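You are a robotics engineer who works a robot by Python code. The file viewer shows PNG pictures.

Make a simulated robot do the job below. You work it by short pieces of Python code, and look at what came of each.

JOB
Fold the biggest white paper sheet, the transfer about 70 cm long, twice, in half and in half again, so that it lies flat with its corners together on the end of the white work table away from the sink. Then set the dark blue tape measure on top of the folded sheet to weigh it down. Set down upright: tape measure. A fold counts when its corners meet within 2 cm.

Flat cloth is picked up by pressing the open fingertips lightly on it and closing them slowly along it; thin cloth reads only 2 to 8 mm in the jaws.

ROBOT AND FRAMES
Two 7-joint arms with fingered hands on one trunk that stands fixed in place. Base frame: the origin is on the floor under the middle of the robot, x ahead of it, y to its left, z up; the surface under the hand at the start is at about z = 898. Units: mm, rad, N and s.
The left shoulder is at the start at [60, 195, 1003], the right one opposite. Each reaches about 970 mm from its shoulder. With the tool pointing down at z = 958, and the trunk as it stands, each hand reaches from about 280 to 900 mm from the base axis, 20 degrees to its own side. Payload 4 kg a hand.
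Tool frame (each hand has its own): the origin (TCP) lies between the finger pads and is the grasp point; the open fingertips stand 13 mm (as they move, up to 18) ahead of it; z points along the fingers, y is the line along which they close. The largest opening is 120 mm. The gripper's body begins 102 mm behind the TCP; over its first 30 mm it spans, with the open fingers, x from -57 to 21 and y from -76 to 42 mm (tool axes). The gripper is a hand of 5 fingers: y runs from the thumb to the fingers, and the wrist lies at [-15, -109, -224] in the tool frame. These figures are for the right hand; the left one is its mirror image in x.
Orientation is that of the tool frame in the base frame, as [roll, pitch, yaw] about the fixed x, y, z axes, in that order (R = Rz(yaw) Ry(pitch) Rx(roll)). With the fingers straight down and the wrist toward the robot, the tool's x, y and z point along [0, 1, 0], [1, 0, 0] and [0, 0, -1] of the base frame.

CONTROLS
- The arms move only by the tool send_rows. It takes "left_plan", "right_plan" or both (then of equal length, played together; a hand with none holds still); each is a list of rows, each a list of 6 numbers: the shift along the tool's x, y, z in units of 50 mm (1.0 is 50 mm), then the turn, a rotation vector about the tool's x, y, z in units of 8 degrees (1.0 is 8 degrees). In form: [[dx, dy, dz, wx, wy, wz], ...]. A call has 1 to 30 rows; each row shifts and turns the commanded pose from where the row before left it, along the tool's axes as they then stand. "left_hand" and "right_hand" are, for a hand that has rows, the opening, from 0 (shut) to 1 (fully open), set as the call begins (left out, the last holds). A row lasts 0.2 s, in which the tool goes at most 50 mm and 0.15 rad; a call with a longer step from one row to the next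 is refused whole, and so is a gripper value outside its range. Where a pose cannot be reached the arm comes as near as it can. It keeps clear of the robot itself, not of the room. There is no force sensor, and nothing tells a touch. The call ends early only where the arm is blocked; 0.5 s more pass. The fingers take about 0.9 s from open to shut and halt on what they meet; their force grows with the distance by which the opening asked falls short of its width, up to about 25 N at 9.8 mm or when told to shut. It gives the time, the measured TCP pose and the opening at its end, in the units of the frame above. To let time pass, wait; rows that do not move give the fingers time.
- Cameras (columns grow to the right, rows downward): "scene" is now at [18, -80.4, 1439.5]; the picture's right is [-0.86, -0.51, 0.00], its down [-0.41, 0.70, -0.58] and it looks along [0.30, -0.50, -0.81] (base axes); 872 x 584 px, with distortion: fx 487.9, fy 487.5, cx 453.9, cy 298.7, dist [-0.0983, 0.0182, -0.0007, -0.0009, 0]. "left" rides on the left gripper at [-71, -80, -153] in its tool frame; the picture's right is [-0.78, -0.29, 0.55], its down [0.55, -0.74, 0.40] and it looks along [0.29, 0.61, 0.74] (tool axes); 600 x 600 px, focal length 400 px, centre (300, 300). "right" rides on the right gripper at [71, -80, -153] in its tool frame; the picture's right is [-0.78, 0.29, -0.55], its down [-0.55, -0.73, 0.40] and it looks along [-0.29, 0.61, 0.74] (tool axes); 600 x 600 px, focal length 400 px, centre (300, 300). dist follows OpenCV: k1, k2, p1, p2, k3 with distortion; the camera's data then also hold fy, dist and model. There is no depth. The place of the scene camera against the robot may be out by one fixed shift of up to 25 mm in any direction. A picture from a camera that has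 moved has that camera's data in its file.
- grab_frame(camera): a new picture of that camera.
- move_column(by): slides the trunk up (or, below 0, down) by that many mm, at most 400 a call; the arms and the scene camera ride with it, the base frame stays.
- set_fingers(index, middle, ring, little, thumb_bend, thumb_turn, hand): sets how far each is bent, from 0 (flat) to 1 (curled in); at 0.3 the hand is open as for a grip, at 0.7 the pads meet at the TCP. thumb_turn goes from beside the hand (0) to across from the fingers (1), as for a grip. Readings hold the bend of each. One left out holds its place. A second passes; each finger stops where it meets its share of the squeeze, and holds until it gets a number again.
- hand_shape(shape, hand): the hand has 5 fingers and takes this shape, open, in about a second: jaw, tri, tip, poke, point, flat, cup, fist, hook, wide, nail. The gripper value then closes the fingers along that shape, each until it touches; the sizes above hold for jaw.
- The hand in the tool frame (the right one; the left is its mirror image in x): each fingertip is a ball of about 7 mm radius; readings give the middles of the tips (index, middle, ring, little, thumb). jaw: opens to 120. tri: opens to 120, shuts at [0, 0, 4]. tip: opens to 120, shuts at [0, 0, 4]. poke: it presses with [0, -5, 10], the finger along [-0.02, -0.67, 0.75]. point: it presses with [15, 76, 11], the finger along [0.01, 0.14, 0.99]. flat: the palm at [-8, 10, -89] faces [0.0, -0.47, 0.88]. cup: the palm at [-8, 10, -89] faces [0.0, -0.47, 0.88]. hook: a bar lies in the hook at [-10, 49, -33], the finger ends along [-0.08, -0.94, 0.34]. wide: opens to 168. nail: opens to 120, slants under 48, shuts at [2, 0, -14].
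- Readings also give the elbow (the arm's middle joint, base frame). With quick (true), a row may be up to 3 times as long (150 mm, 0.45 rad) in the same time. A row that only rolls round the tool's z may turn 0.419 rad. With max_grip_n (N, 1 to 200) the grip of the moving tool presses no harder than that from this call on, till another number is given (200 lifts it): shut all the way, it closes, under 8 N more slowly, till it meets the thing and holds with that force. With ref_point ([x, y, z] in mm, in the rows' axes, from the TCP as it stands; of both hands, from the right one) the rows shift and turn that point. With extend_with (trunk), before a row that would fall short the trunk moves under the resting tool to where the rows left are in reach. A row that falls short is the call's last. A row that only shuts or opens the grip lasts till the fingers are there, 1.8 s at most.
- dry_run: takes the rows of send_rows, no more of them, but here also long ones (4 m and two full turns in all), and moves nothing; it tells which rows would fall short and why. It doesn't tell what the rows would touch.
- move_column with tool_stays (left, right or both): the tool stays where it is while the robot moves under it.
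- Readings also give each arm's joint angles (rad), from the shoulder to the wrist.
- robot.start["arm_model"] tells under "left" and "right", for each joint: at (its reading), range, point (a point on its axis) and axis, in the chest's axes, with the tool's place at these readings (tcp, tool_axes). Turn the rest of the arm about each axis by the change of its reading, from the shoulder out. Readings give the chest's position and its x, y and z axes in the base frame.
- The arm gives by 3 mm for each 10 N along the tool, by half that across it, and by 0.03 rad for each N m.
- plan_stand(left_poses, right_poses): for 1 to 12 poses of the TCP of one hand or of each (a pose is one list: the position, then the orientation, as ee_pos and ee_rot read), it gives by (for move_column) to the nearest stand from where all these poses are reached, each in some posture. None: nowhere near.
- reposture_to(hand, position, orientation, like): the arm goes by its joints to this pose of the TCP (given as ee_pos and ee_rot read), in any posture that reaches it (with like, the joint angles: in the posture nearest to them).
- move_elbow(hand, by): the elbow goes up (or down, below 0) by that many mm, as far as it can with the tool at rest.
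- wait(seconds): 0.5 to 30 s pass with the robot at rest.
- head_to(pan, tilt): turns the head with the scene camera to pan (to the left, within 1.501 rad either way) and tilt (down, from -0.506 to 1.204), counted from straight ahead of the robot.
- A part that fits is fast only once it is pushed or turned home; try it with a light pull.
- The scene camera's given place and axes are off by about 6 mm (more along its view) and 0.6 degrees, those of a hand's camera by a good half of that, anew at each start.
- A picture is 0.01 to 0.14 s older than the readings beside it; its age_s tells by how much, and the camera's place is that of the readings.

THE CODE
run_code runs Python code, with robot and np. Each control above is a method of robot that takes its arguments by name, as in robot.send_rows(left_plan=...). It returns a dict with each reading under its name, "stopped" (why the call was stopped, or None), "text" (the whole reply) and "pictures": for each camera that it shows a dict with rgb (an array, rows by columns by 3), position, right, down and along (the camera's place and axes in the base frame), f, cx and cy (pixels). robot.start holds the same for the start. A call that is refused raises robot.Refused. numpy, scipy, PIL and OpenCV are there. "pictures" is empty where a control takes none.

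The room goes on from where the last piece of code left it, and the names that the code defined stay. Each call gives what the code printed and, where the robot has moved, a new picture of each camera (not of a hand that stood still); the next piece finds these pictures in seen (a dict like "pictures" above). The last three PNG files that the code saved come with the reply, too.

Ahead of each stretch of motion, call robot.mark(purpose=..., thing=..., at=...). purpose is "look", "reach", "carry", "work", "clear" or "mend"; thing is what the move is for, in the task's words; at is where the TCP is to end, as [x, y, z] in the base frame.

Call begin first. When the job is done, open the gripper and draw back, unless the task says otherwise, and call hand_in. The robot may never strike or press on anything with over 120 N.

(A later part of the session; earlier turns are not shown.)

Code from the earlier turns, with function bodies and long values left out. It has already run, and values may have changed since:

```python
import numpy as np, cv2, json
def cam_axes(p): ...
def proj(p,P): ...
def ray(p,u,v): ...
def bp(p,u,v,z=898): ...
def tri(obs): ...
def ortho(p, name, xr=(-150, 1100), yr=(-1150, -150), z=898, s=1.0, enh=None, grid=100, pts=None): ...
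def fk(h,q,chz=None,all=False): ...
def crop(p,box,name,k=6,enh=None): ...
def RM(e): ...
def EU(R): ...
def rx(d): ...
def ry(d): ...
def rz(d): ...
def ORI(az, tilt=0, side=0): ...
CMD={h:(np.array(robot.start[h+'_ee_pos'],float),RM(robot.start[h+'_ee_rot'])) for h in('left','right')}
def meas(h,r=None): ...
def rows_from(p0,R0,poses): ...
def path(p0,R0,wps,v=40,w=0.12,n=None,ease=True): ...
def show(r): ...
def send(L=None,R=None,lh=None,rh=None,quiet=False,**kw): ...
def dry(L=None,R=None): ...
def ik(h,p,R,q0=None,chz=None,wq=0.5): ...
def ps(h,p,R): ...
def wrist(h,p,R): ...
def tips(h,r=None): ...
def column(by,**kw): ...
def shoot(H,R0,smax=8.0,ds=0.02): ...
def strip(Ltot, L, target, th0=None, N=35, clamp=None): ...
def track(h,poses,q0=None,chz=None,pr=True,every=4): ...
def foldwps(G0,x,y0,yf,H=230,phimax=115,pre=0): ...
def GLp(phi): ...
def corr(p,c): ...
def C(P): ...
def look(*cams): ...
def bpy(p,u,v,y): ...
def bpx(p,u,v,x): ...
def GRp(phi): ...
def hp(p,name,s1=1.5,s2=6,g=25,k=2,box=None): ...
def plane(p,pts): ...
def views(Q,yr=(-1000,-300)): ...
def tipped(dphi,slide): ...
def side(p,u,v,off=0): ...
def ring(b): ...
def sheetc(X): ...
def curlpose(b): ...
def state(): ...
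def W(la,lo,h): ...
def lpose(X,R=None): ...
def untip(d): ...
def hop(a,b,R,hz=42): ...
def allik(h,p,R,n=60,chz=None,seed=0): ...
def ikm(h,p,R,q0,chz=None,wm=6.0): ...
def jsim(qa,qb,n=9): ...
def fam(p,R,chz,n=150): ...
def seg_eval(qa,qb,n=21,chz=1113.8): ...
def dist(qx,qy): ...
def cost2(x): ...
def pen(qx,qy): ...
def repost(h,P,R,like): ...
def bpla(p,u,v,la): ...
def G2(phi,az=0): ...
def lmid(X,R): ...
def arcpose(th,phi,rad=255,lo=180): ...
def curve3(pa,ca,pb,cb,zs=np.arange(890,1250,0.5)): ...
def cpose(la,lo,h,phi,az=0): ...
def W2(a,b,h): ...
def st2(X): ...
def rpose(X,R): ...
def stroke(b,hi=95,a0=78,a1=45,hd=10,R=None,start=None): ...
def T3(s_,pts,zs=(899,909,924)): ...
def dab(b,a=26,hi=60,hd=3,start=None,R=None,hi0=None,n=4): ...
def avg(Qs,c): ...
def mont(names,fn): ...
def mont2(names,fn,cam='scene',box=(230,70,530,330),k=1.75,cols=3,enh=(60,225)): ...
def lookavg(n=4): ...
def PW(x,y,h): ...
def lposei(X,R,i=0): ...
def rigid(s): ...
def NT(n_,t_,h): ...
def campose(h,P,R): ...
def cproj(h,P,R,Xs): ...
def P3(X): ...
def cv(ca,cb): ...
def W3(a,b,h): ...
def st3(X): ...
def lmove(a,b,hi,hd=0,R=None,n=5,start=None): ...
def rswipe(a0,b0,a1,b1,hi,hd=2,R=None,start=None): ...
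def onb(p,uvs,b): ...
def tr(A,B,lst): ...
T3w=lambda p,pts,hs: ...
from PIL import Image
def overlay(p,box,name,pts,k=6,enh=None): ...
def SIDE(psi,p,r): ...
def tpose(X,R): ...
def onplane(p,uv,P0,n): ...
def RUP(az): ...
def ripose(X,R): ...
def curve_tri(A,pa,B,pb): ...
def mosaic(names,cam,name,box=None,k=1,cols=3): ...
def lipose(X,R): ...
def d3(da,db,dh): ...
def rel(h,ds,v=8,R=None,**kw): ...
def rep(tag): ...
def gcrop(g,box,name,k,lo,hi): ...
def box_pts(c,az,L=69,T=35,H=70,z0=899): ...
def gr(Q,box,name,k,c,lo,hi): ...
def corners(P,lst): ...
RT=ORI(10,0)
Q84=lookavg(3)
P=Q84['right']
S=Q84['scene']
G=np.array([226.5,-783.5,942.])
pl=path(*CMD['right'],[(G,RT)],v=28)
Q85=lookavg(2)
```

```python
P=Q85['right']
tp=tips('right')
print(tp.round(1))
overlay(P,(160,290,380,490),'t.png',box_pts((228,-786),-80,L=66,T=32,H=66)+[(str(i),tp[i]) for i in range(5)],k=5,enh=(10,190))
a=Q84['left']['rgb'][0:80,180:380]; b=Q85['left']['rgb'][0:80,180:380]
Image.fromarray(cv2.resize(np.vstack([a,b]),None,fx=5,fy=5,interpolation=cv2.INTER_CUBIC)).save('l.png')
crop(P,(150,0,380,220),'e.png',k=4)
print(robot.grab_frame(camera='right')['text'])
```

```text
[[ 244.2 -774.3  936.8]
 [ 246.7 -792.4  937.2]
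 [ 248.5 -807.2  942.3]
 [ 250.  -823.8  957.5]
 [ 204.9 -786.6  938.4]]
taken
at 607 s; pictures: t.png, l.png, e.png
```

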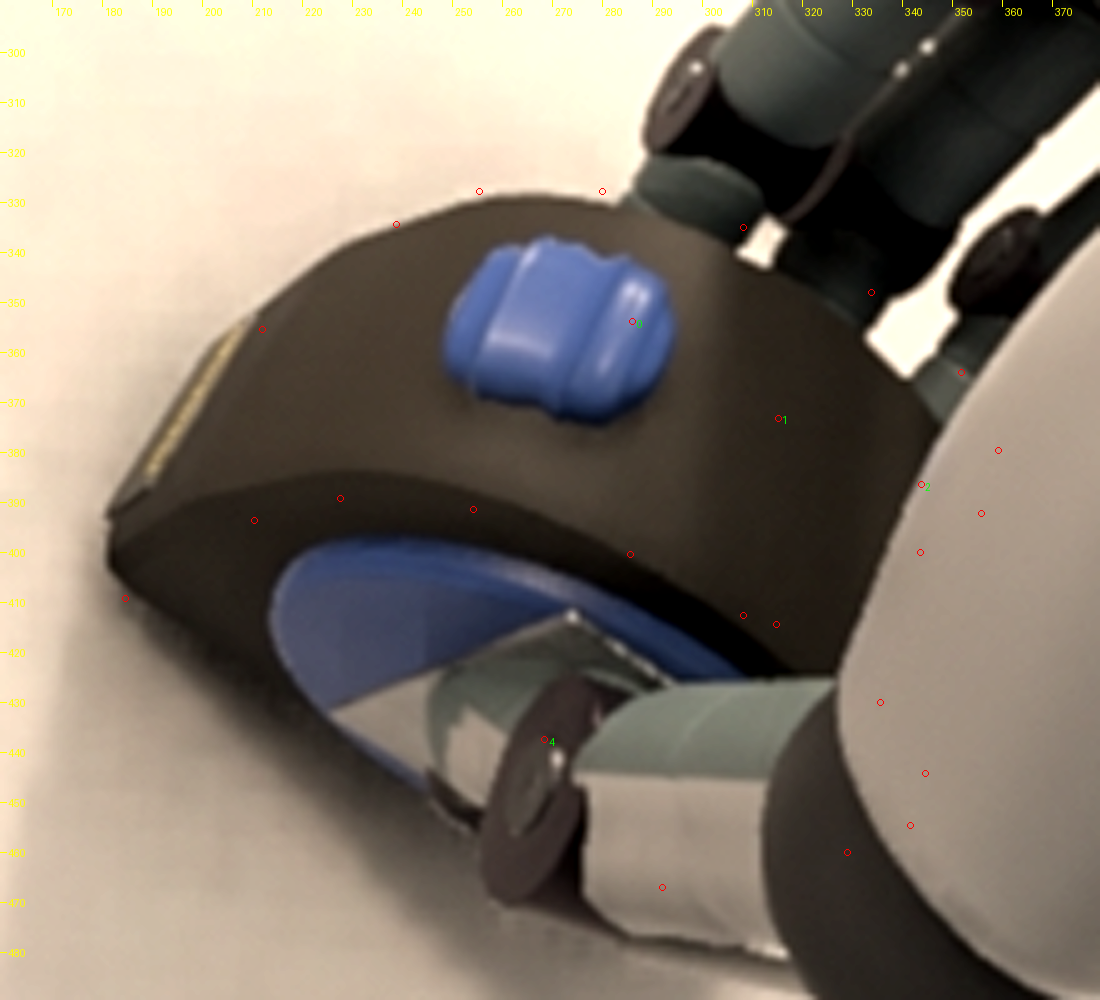

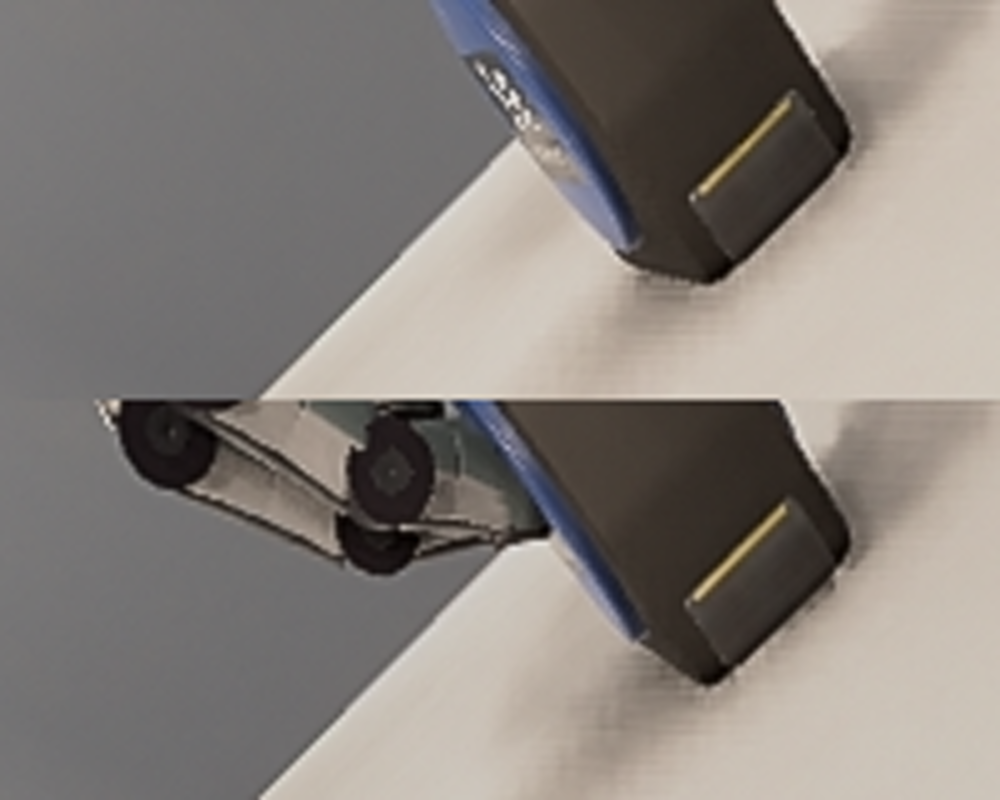

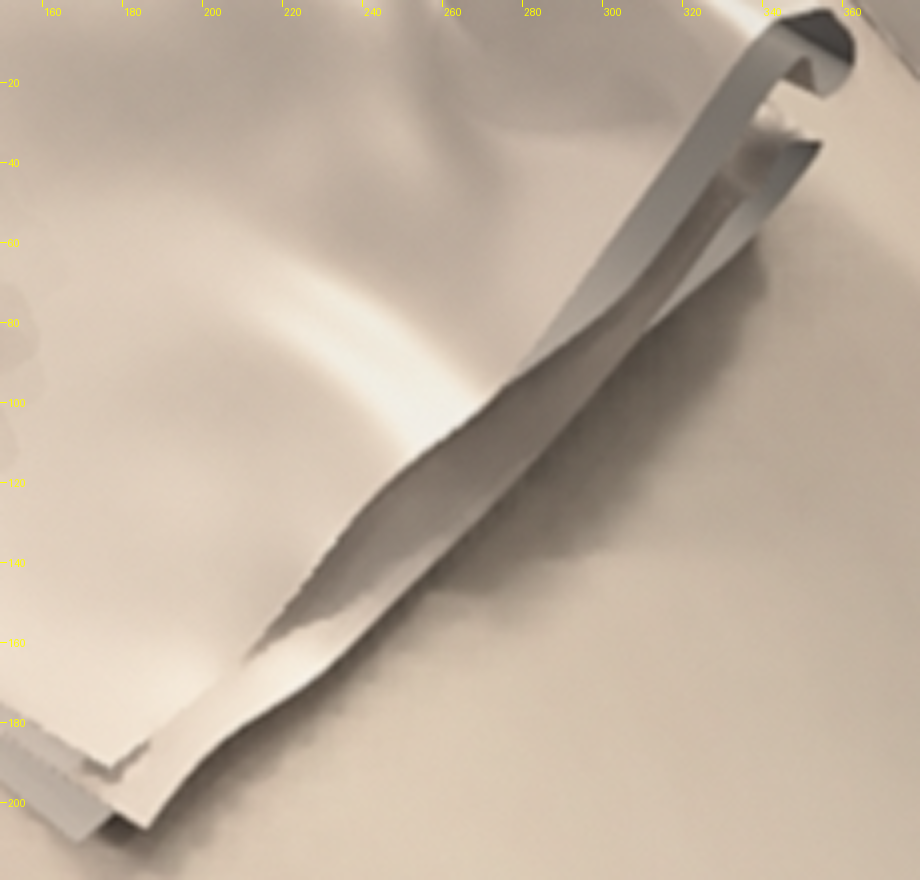

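```python
tr(Q84['right'],Q85['right'],[('c1low',(306,104),(355,35)),('c1top',(311,88),(363,14)),('T2kink',(301,99),(355,23.5)),('T2kink2',(295,96),(350,14)),('B1c',(132.5,281),(169,209.5)),('T1c',(146,278.5),(186,206.5)),('B2c',(139,266.5),(177,191)),('B1k',(293,121),(339,57)),('merge',(265,150),(311,82))])
# tape base centre in the tool frame
pm,Rm=meas('right')
TB=np.array([227,-785.5,899.]); tb=Rm.T@(TB-pm); print(tb.round(1))
robot.mark(purpose='carry',thing='dark blue tape measure',at=W3(205,140,47).tolist())
pl=path(*CMD['right'],[(G+[0,0,45],RT)],v=18)
r=send(R=pl); rep('')
Q86=lookavg(2)
a=Q85['right']['rgb'][290:490,160:380]; b=Q86['right']['rgb'][290:490,160:380]
Image.fromarray(cv2.resize(np.hstack([a,b]),None,fx=3,fy=3,interpolation=cv2.INTER_CUBIC)).save('t.png')
```

```text
c1low [280.3  14.4  26.1] [[-0.1, -0.1], [0.2, 0.2]]
c1top [274.1  13.4  45.5] [[0.1, -0.0], [0.0, -0.0]]
T2kink [272.   49.3  45.5] [[0.4, 0.3], [-0.4, -0.4]]
T2kink2 [263.9  71.7  55.5] [[-0.1, -0.1], [0.2, 0.1]]
B1c [243.3 345.3   1.1] [[-0.3, -0.2], [0.4, 0.3]]
T1c [250.2 339.9   5.9] [[-0.5, -0.3], [0.6, 0.4]]
B2c [240.9 334.6   6.7] [[-0.4, -0.2], [0.5, 0.3]]
B1k [279.8  23.9   1.9] [[0.0, -0.0], [0.0, -0.0]]
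merge [ 2.704e+02  1.069e+02 -2.000e-01] [[-0.4, -0.4], [0.5, 0.4]]
[-1.9 -0.9 43.3]
left [ 309.5 -490.2  848.1] [ 2.864 -0.031  0.104] w 45.2 err [1.8 0.8 8.5] 1.0 q [-1.08  1.29  0.17  1.48 -0.01 -0.19 -0.41] elb [ 216.  -77. 1288.]
right [ 227.8 -784.7  986.7] [ 3.140e+00 -2.000e-03  1.742e+00] w 22.2 err [ 1.3 -1.2 -0.3] 0.2 q [ 1.17  0.52 -0.35  1.04  0.8   1.35 -1.81] elb [ 131. -476. 1325.]
clock 608.5 chest [1.4, -1.8, 1122.9] stopped None
 [0.0, 0.0, 0.0, 0.0, 0.34, 0.0] [0.62, 0.63, 0.64, 0.67, 0.6, 1.0]
[[166.1, 317.3, 6.3], [181.3, 295.0, 6.6], [170.2, 270.9, 7.9], [144.8, 247.7, 14.6], [116.6, 348.2, 19.1]]
[[331.4, 409.3, 82.2], [349.6, 410.0, 82.6], [364.5, 410.7, 87.7], [381.1, 412.2, 102.9], [336.6, 450.1, 83.8]]
at 609 s; pictures: scene, right, t.png
```

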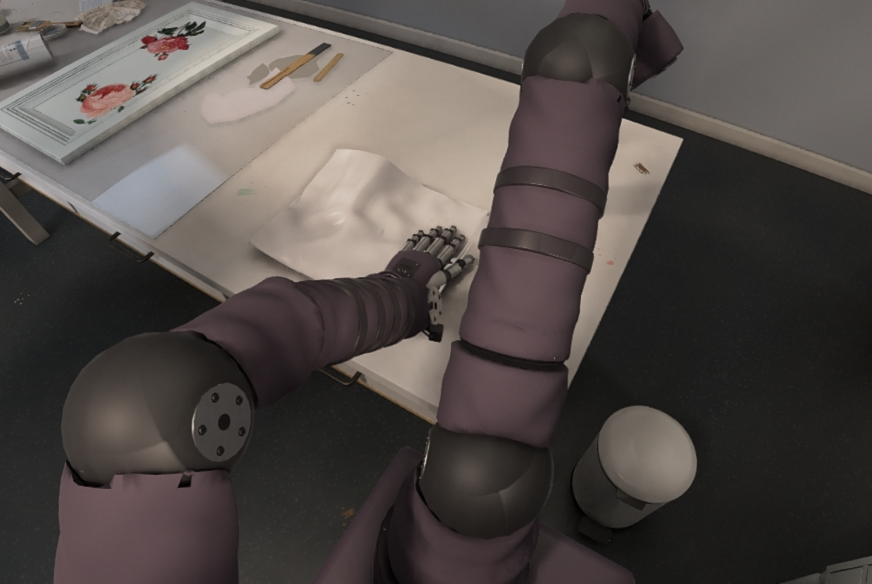

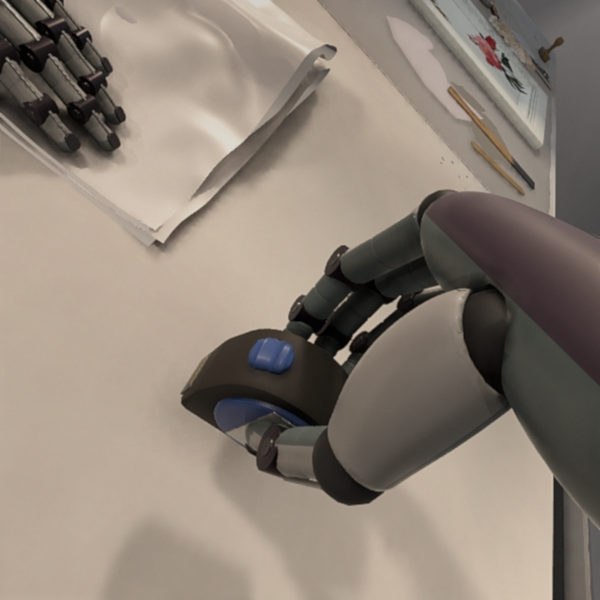

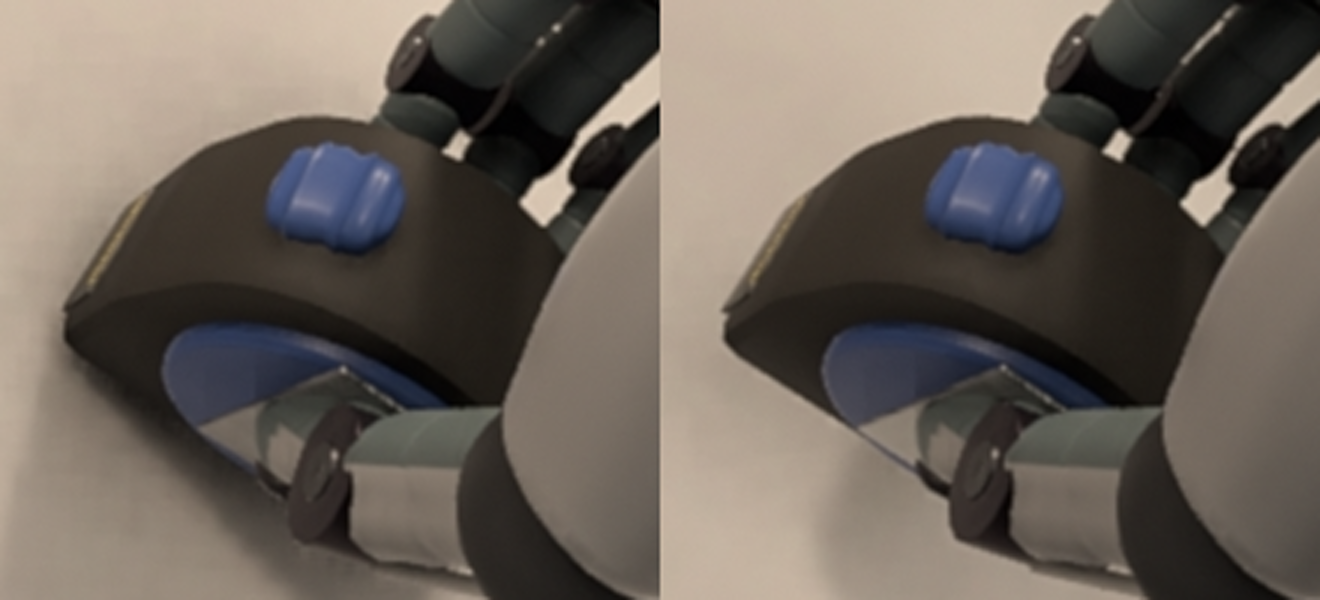

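```python
RP=ORI(-80)
wp=[tpose(W3(315,340,80),ORI(-15)),tpose(W3(255,235,95),ORI(-55)),tpose(W3(205,165,80),RP)]
pl=path(*CMD['right'],wp,v=35,w=0.12)
print(len(pl),dry(R=pl)[:200])
```

```text
15 every row is in reach
right fingertips at the last pose, as now bent (base frame): [[474.0, -626.0, 1017.0], [457.0, -629.0, 1017.0], [442.0, -631.0, 1022.0], [425.0, -632.0, 1037.0], [462.0, -587.0,
at 609 s; pictures: scene
```

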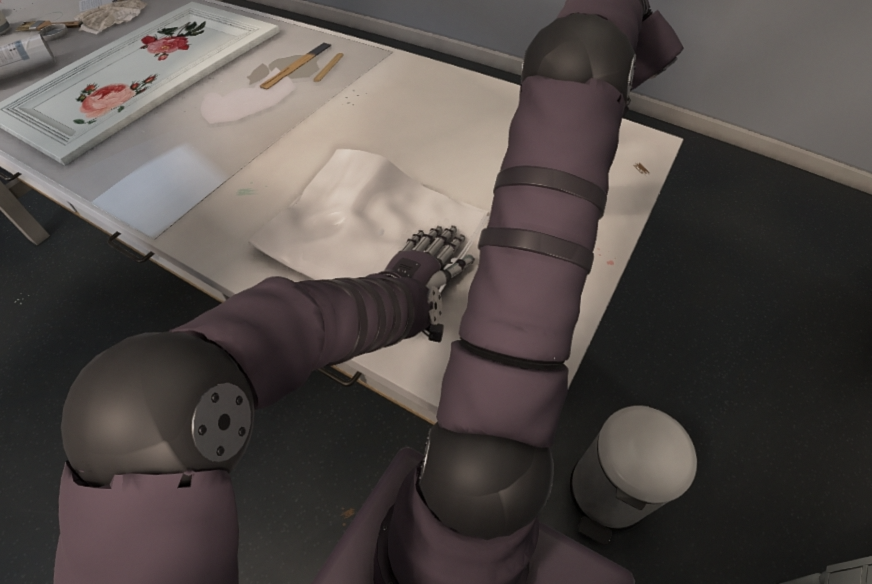

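```python
r=send(R=pl); rep('')
Q87=lookavg(2)
Image.fromarray(Q87['left']['rgb']).save('l.png')
```

```text
left [ 309.7 -490.1  848. ] [ 2.864 -0.031  0.104] w 45.6 err [2.  0.9 8.4] 1.0 q [-1.09  1.29  0.17  1.48 -0.01 -0.19 -0.41] elb [ 219.  -76. 1287.]
right [ 465.5 -609.3 1023.1] [-3.142e+00  2.000e-03  1.770e-01] w 21.7 err [ 0.4 -0.2  0.8] 0.2 q [-0.51  0.61 -1.32  1.89 -0.37  0.39  1.13] elb [ 262. -225. 1412.]
clock 613.4 chest [1.2, -2.2, 1122.7] stopped None
 [0.0, 0.0, 0.0, 0.0, 0.34, 0.0] [0.63, 0.63, 0.63, 0.67, 0.6, 1.0]
[[166.0, 317.1, 6.2], [182.2, 294.4, 6.2], [170.2, 270.7, 7.8], [144.8, 247.4, 14.5], [116.5, 348.0, 19.0]]
[[224.2, 156.4, 118.6], [223.6, 174.6, 119.0], [224.0, 190.0, 123.7], [221.6, 206.1, 139.5], [183.4, 162.8, 120.8]]
at 613 s; pictures: scene, right, l.png
```

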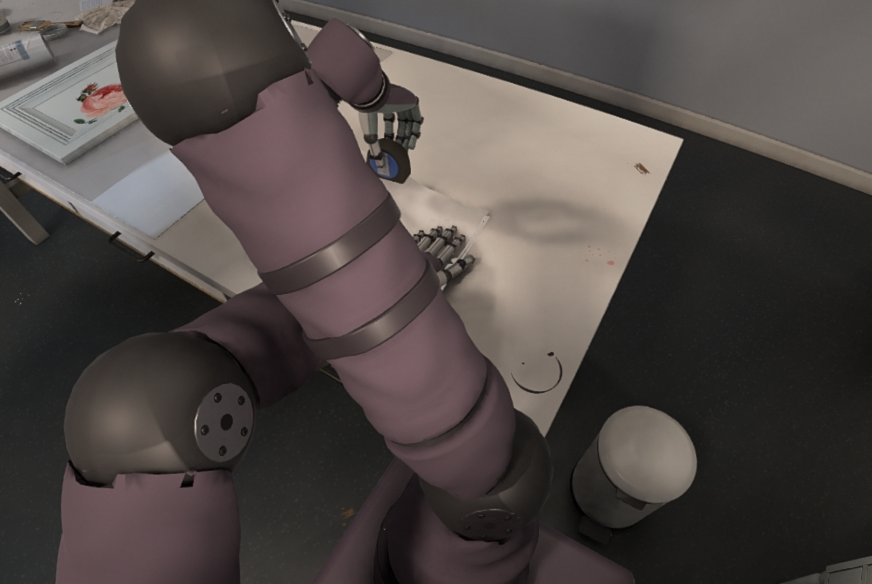

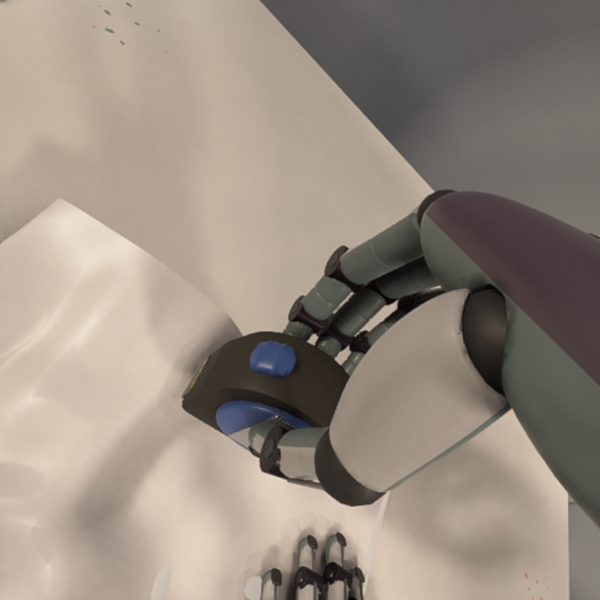

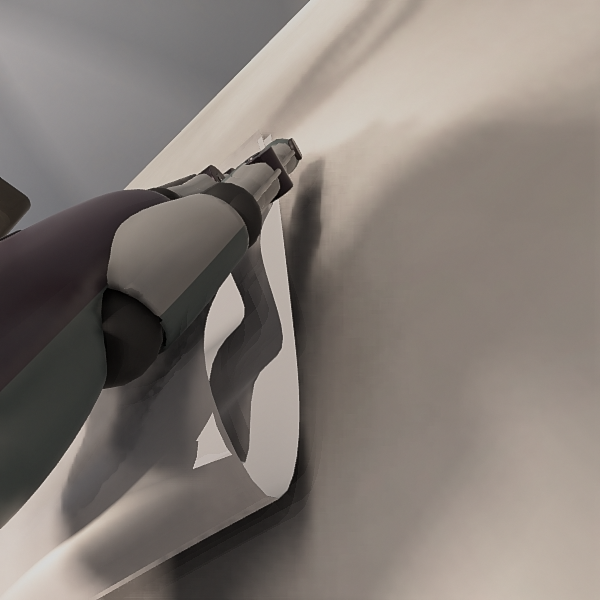

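```python
wp=[tpose(W3(205,161,58),RP),tpose(W3(205,150,32),RP),tpose(W3(205,144,14),RP)]
pl=path(*CMD['right'],wp,v=10)
r=send(R=pl); rep('')
Q88=lookavg(2)
Image.fromarray(Q88['left']['rgb']).save('l.png')
crop(Q88['scene'],(360,140,520,300),'s.png',k=6)
```

```text
left [ 309.7 -490.1  848. ] [ 2.864 -0.031  0.104] w 45.6 err [2.  0.9 8.4] 1.0 q [-1.09  1.29  0.17  1.48 -0.01 -0.19 -0.41] elb [ 219.  -76. 1287.]
right [ 484.7 -605.8  957.3] [-3.142e+00  2.000e-03  1.770e-01] w 21.9 err [-1.1 -0.4  1. ] 0.2 q [-0.3   0.6  -1.08  1.97 -0.9   0.29  1.67] elb [ 275. -261. 1399.]
clock 616.2 chest [1.2, -2.3, 1122.9] stopped None
 [0.0, 0.0, 0.0, 0.0, 0.34, 0.0] [0.63, 0.63, 0.63, 0.67, 0.6, 1.0]
[[166.0, 317.1, 6.2], [182.2, 294.4, 6.2], [171.2, 271.1, 7.4], [144.8, 247.4, 14.5], [116.5, 348.0, 19.0]]
[[224.0, 136.9, 52.8], [224.3, 155.6, 53.3], [223.9, 170.5, 57.9], [221.5, 186.6, 73.7], [183.3, 143.3, 55.0]]
at 616 s; pictures: scene, right, l.png, s.png
```

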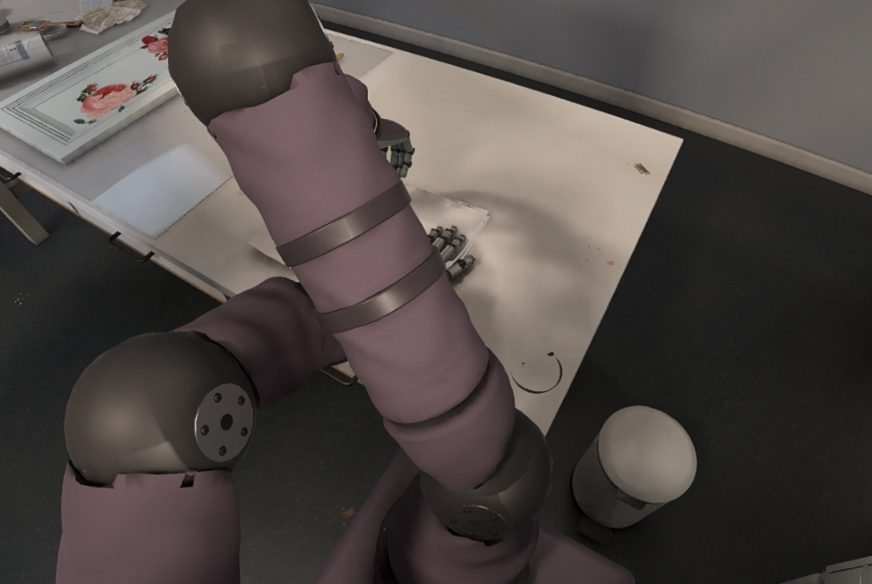

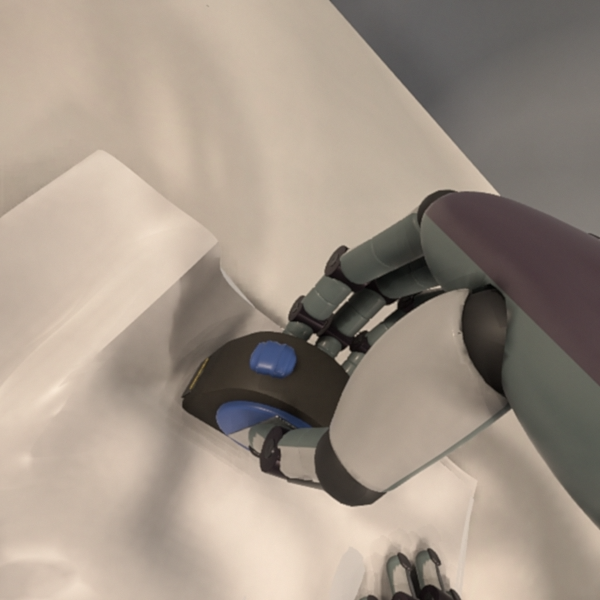

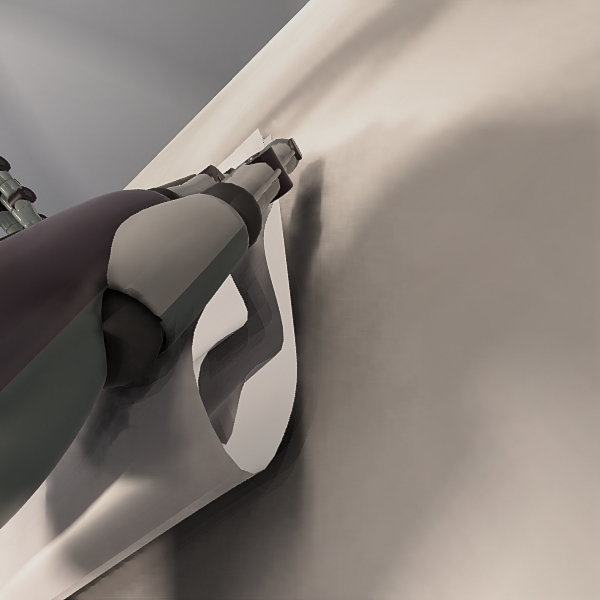

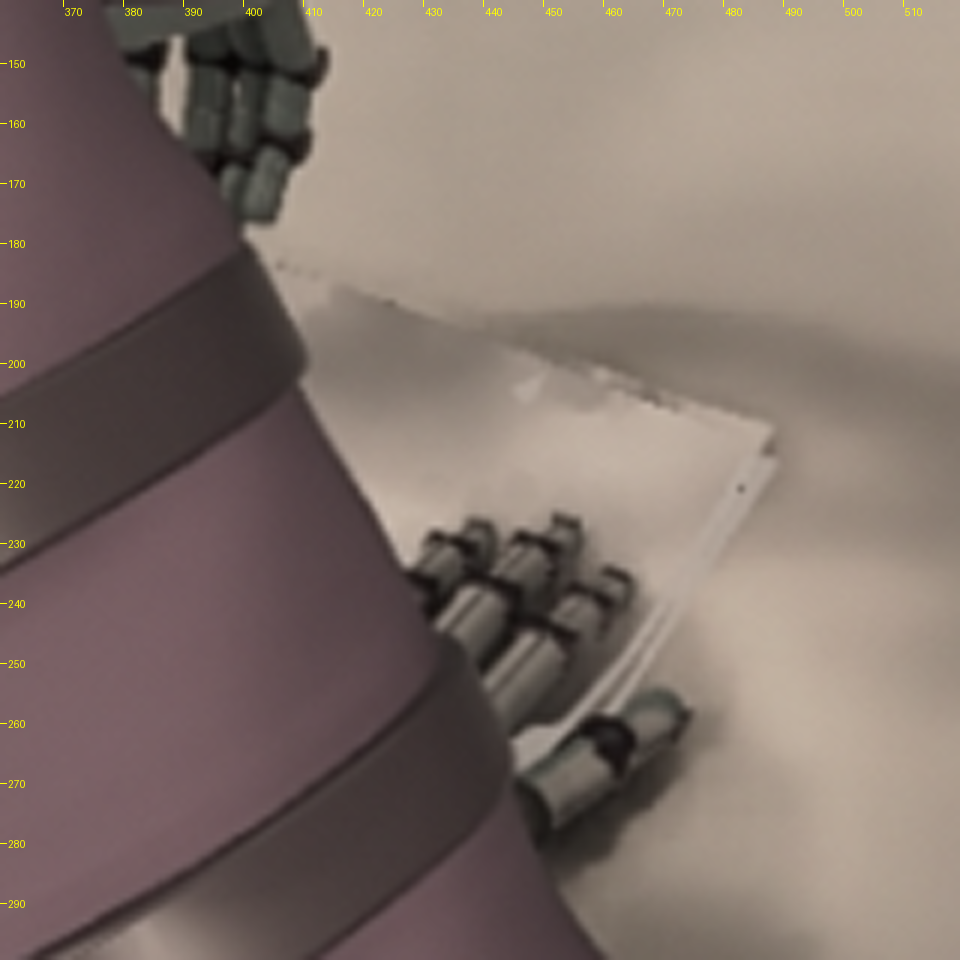

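```python
P=Q88['right']
crop(P,(0,120,330,600),'e.png',k=2,enh=(110,240))
T3w(Q87['right'],[('c1top_before',(60,198))],[36,46,56])
T3w(P,[('c1top',(101,149.5)),('kink',(218,241)),('low',(221,262)),('e1',(255,306)),('cr1',(0,218)),('kinkline',(70,372))],[0,20,40,60,80])
crop(P,(420,430,520,580),'c.png',k=7,enh=(120,235))
crop(P,(170,200,320,350),'k.png',k=6,enh=(100,225))
```

```text
c1top_before [[282.0, 12.0, 36.0], [275.0, 15.0, 46.0], [268.0, 18.0, 56.0]]
c1top [[307.0, -2.0, 0.0], [290.0, 5.0, 20.0], [272.0, 12.0, 40.0], [255.0, 19.0, 60.0], [238.0, 26.0, 80.0]]
kink [[302.0, 85.0, 0.0], [285.0, 84.0, 20.0], [268.0, 83.0, 40.0], [251.0, 82.0, 60.0], [234.0, 80.0, 80.0]]
low [[288.0, 94.0, 0.0], [273.0, 92.0, 20.0], [257.0, 90.0, 40.0], [242.0, 88.0, 60.0], [226.0, 86.0, 80.0]]
e1 [[274.0, 127.0, 0.0], [260.0, 122.0, 20.0], [246.0, 117.0, 40.0], [232.0, 112.0, 60.0], [217.0, 106.0, 80.0]]
cr1 [[233.0, -8.0, 0.0], [223.0, -0.0, 20.0], [212.0, 8.0, 40.0], [202.0, 15.0, 60.0], [192.0, 23.0, 80.0]]
kinkline [[184.0, 61.0, 0.0], [179.0, 62.0, 20.0], [173.0, 63.0, 40.0], [167.0, 65.0, 60.0], [162.0, 66.0, 80.0]]
at 616 s; pictures: e.png, c.png, k.png
```

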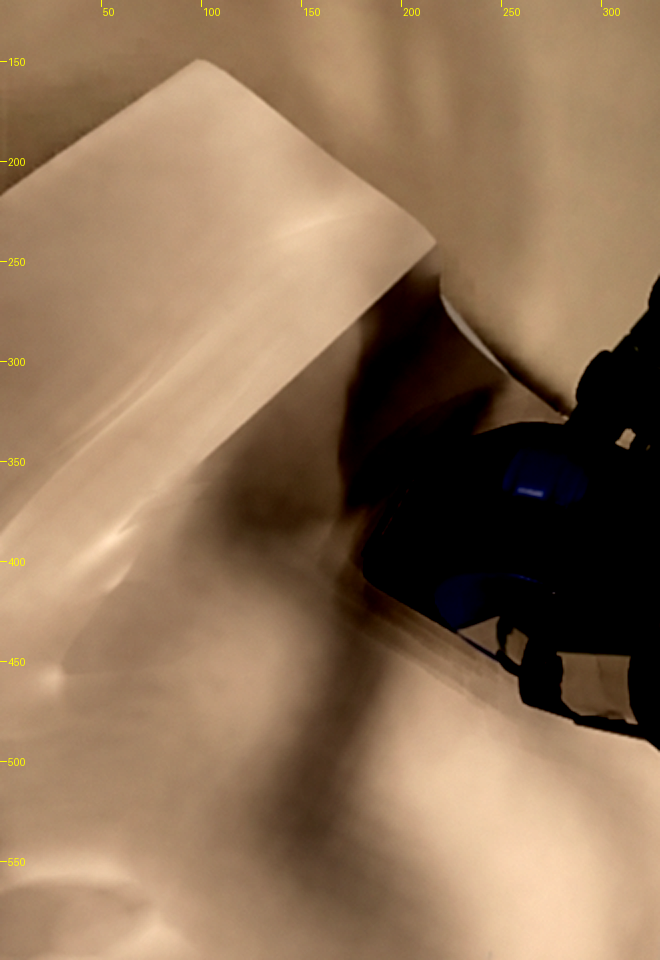

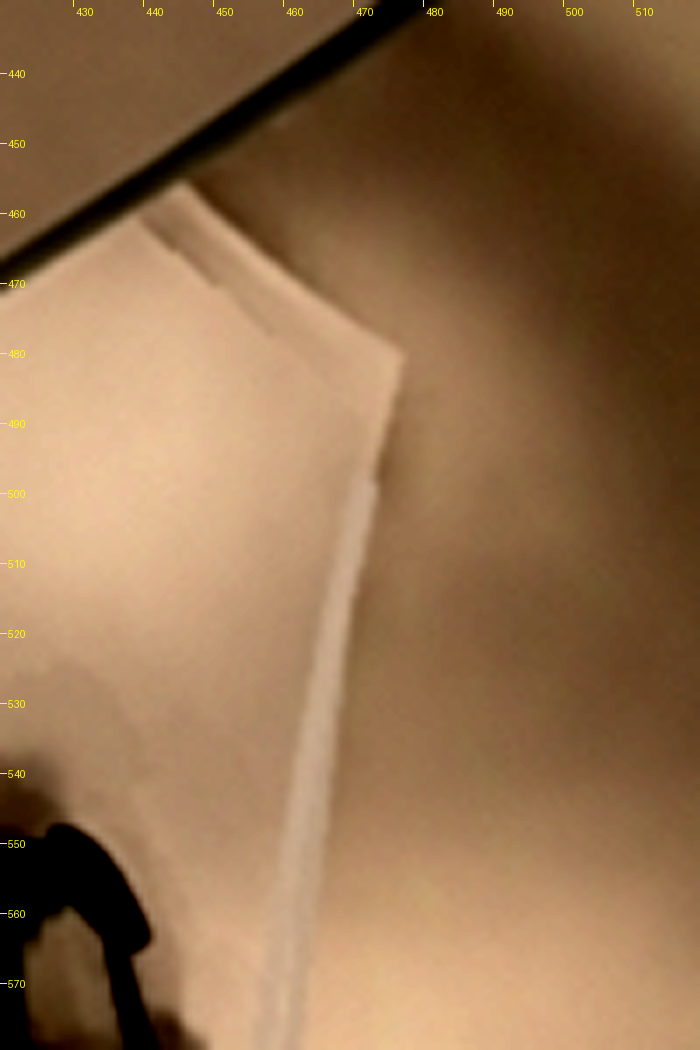

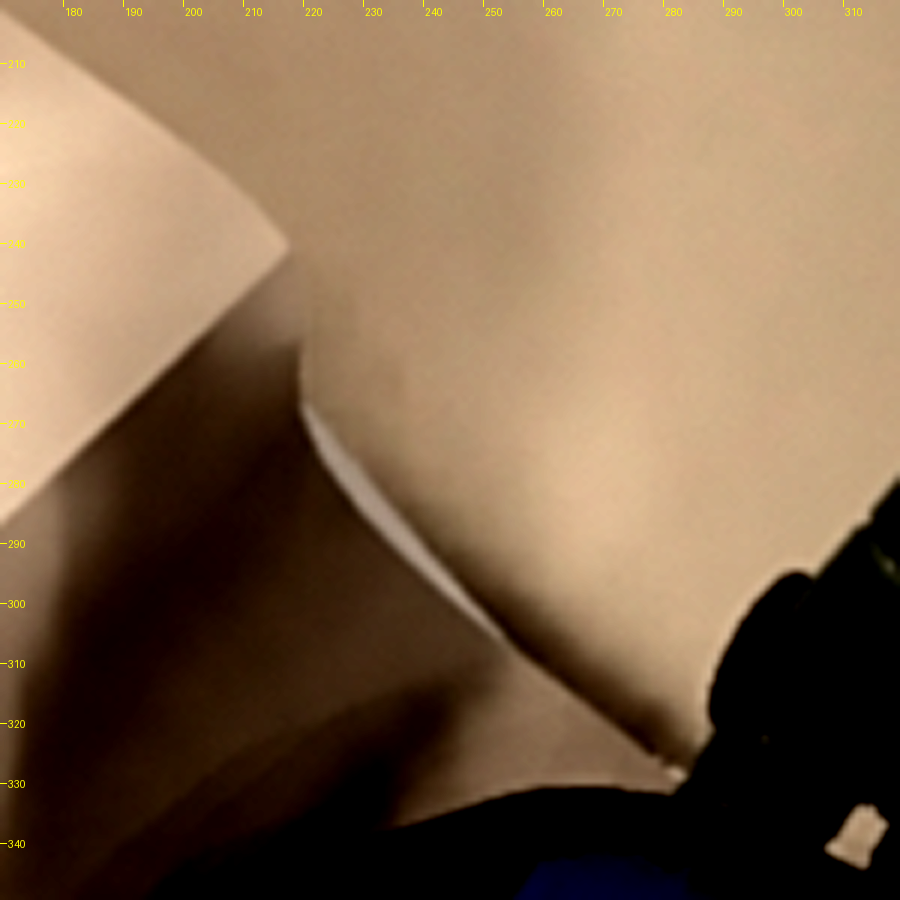

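```python
def on_far(p,uv,b0=345,sl=0.11):
    # intersect pixel ray with the plane b=b0+sl*(a-243)
    A=st3(p['position']); B=st3(bp(p,*uv,z=p['position'][2]-10)) if False else None
    d=np.array(p['along'])+np.array(p['right'])*(uv[0]-p['cx'])/p['f']+np.array(p['down'])*(uv[1]-p['cy'])/p['f']
    X0=np.array(st3(np.array(p['position'],float)),float); X1=np.array(st3(np.array(p['position'],float)+d*1000),float)
    f=lambda X: X[1]-(b0+sl*(X[0]-243))
    t=f(X0)/(f(X0)-f(X1)); return X0+t*(X1-X0)
L=Q88['left']; print(st3(np.array(L['position'],float)))
crop(L,(160,180,330,500),'l.png',k=3)
for nm,pts,b0 in [('B1',[(281,205),(290,280),(297,360),(293,410),(278,450),(262,472)],345),('B2',[(252,474),(232,460),(210,425),(197,385),(192,340),(200,315)],336),('T1',[(272,290),(283,340),(270,362),(243,385),(232,425),(227,444)],340),('T2',[(212,425),(200,385),(205,355),(246,320),(240,290),(230,272)],337)]:
    print(nm,[on_far(L,uv,b0).round().tolist() for uv in pts])
```

```text
[-64.7 360.6  70.5]
B1 [[128.0, 332.0, -3.0], [62.0, 325.0, -2.0], [20.0, 320.0, -0.0], [0.0, 318.0, 4.0], [-13.0, 317.0, 11.0], [-20.0, 316.0, 16.0]]
B2 [[-13.0, 308.0, 9.0], [-12.0, 308.0, 16.0], [-7.0, 309.0, 22.0], [1.0, 309.0, 27.0], [13.0, 311.0, 30.0], [24.0, 312.0, 29.0]]
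T1 [[56.0, 319.0, 3.0], [33.0, 317.0, -1.0], [19.0, 315.0, 6.0], [5.0, 314.0, 17.0], [-8.0, 312.0, 20.0], [-13.0, 312.0, 21.0]]
T2 [[-7.0, 309.0, 23.0], [1.0, 310.0, 27.0], [10.0, 311.0, 27.0], [34.0, 314.0, 13.0], [46.0, 315.0, 16.0], [52.0, 316.0, 20.0]]
at 616 s; pictures: l.png
```

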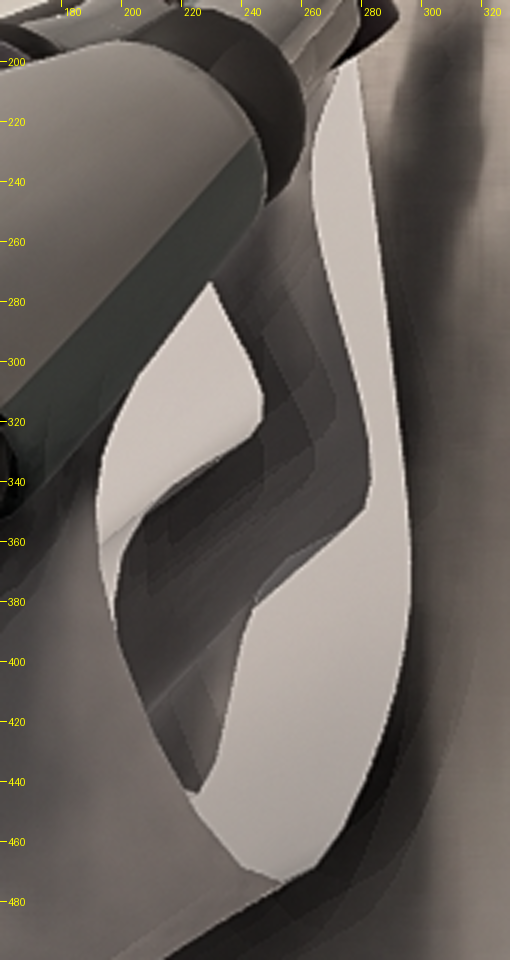

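```python
robot.mark(purpose='carry',thing='dark blue tape measure',at=tpose(W3(210,84,3),RP)[0].round().tolist())
wp=[tpose(W3(207,141,55),RP),tpose(W3(209,122,76),RP),tpose(W3(210,103,64),RP),tpose(W3(210,91,34),RP),tpose(W3(210,85,14),RP)]
pl=path(*CMD['right'],wp,v=13)
print(len(pl),dry(R=pl)[:60])
r=send(R=pl); rep('')
Q89=lookavg(2)
Image.fromarray(Q89['left']['rgb']).save('l.png')
crop(Q89['right'],(0,120,600,600),'e.png',k=2,enh=(100,240))
```

```text
13 every row is in reach
right fingertips at the last pose, as 
left [ 309.6 -490.1  847.9] [ 2.864 -0.031  0.104] w 45.6 err [1.9 0.9 8.3] 1.0 q [-1.09  1.29  0.17  1.48 -0.01 -0.19 -0.41] elb [ 219.  -76. 1287.]
right [ 544.2 -600.3  956.1] [3.14e+00 2.00e-03 1.77e-01] w 21.9 err [-0.6 -0.2 -0.2] 0.2 q [-0.15  0.61 -0.84  1.79 -0.91  0.44  1.68] elb [ 288. -283. 1380.]
clock 619.5 chest [1.3, -2.2, 1122.3] stopped None
 [0.0, 0.0, 0.0, 0.0, 0.34, 0.0] [0.63, 0.63, 0.63, 0.67, 0.6, 1.0]
[[166.0, 317.2, 6.1], [182.2, 294.5, 6.1], [171.2, 271.2, 7.3], [144.8, 247.5, 14.4], [116.5, 348.1, 18.9]]
[[229.0, 77.4, 51.6], [229.2, 96.1, 52.2], [228.8, 111.0, 56.7], [226.4, 127.0, 72.5], [188.2, 83.8, 53.8]]
at 620 s; pictures: scene, right, l.png, e.png
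```

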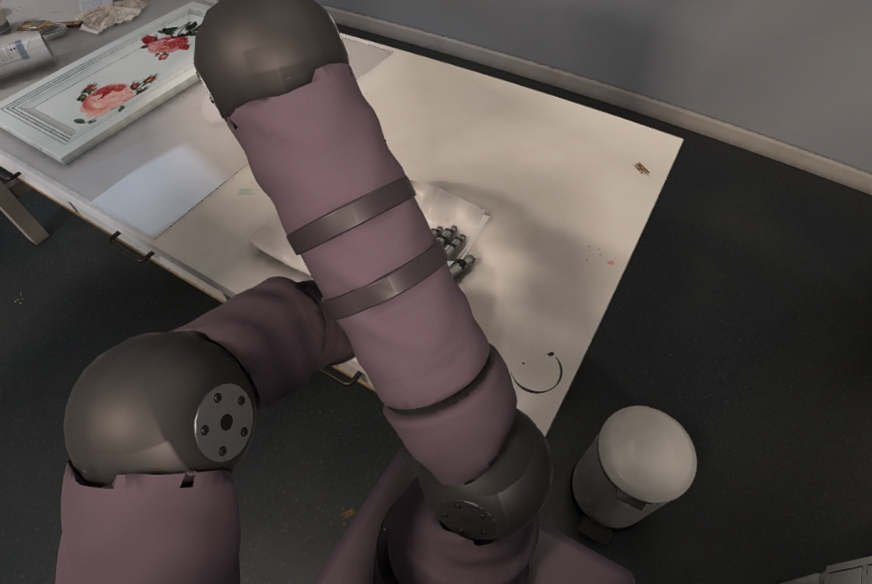

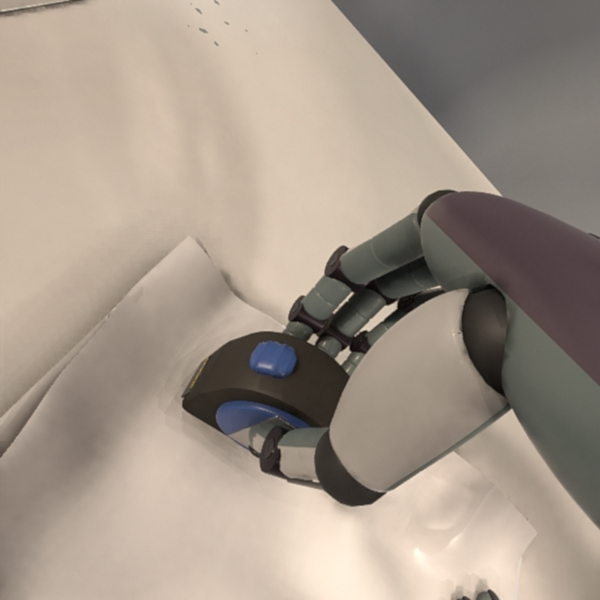

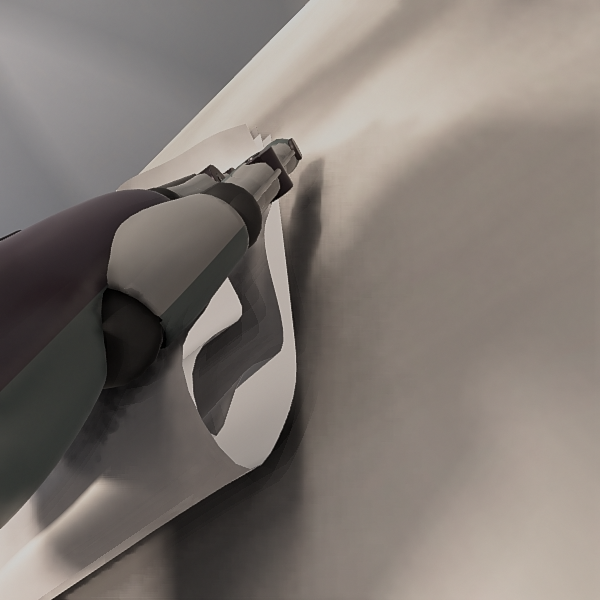

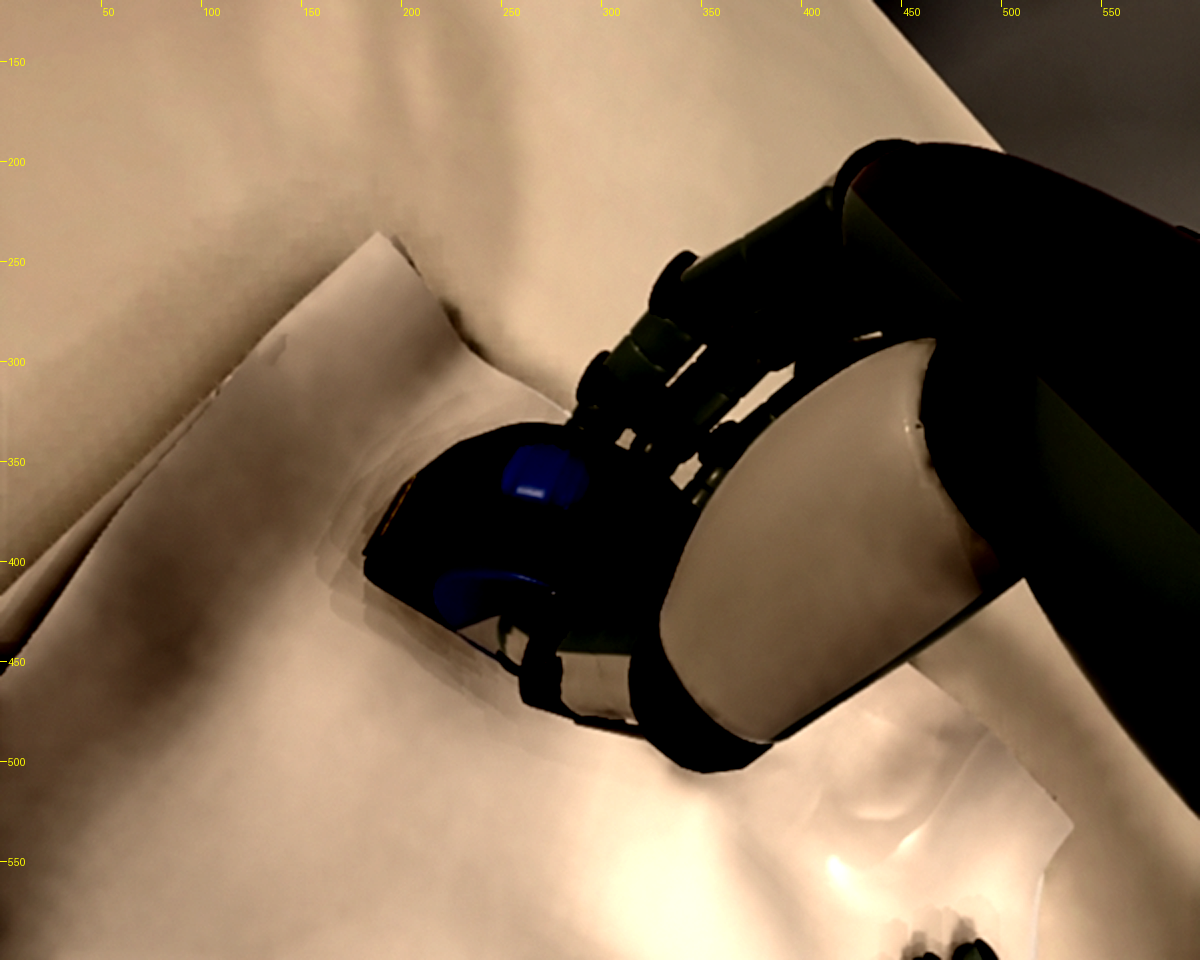

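```python
Q89=lookavg(5)
crop(Q89['left'],(110,100,310,200),'l.png',k=6,enh=(120,240))
crop(Q89['right'],(420,440,570,600),'c.png',k=6,enh=(130,235))
crop(Q89['scene'],(405,165,505,260),'s.png',k=9,enh=(110,200))
```

```text
at 620 s; pictures: l.png, c.png, s.png
```

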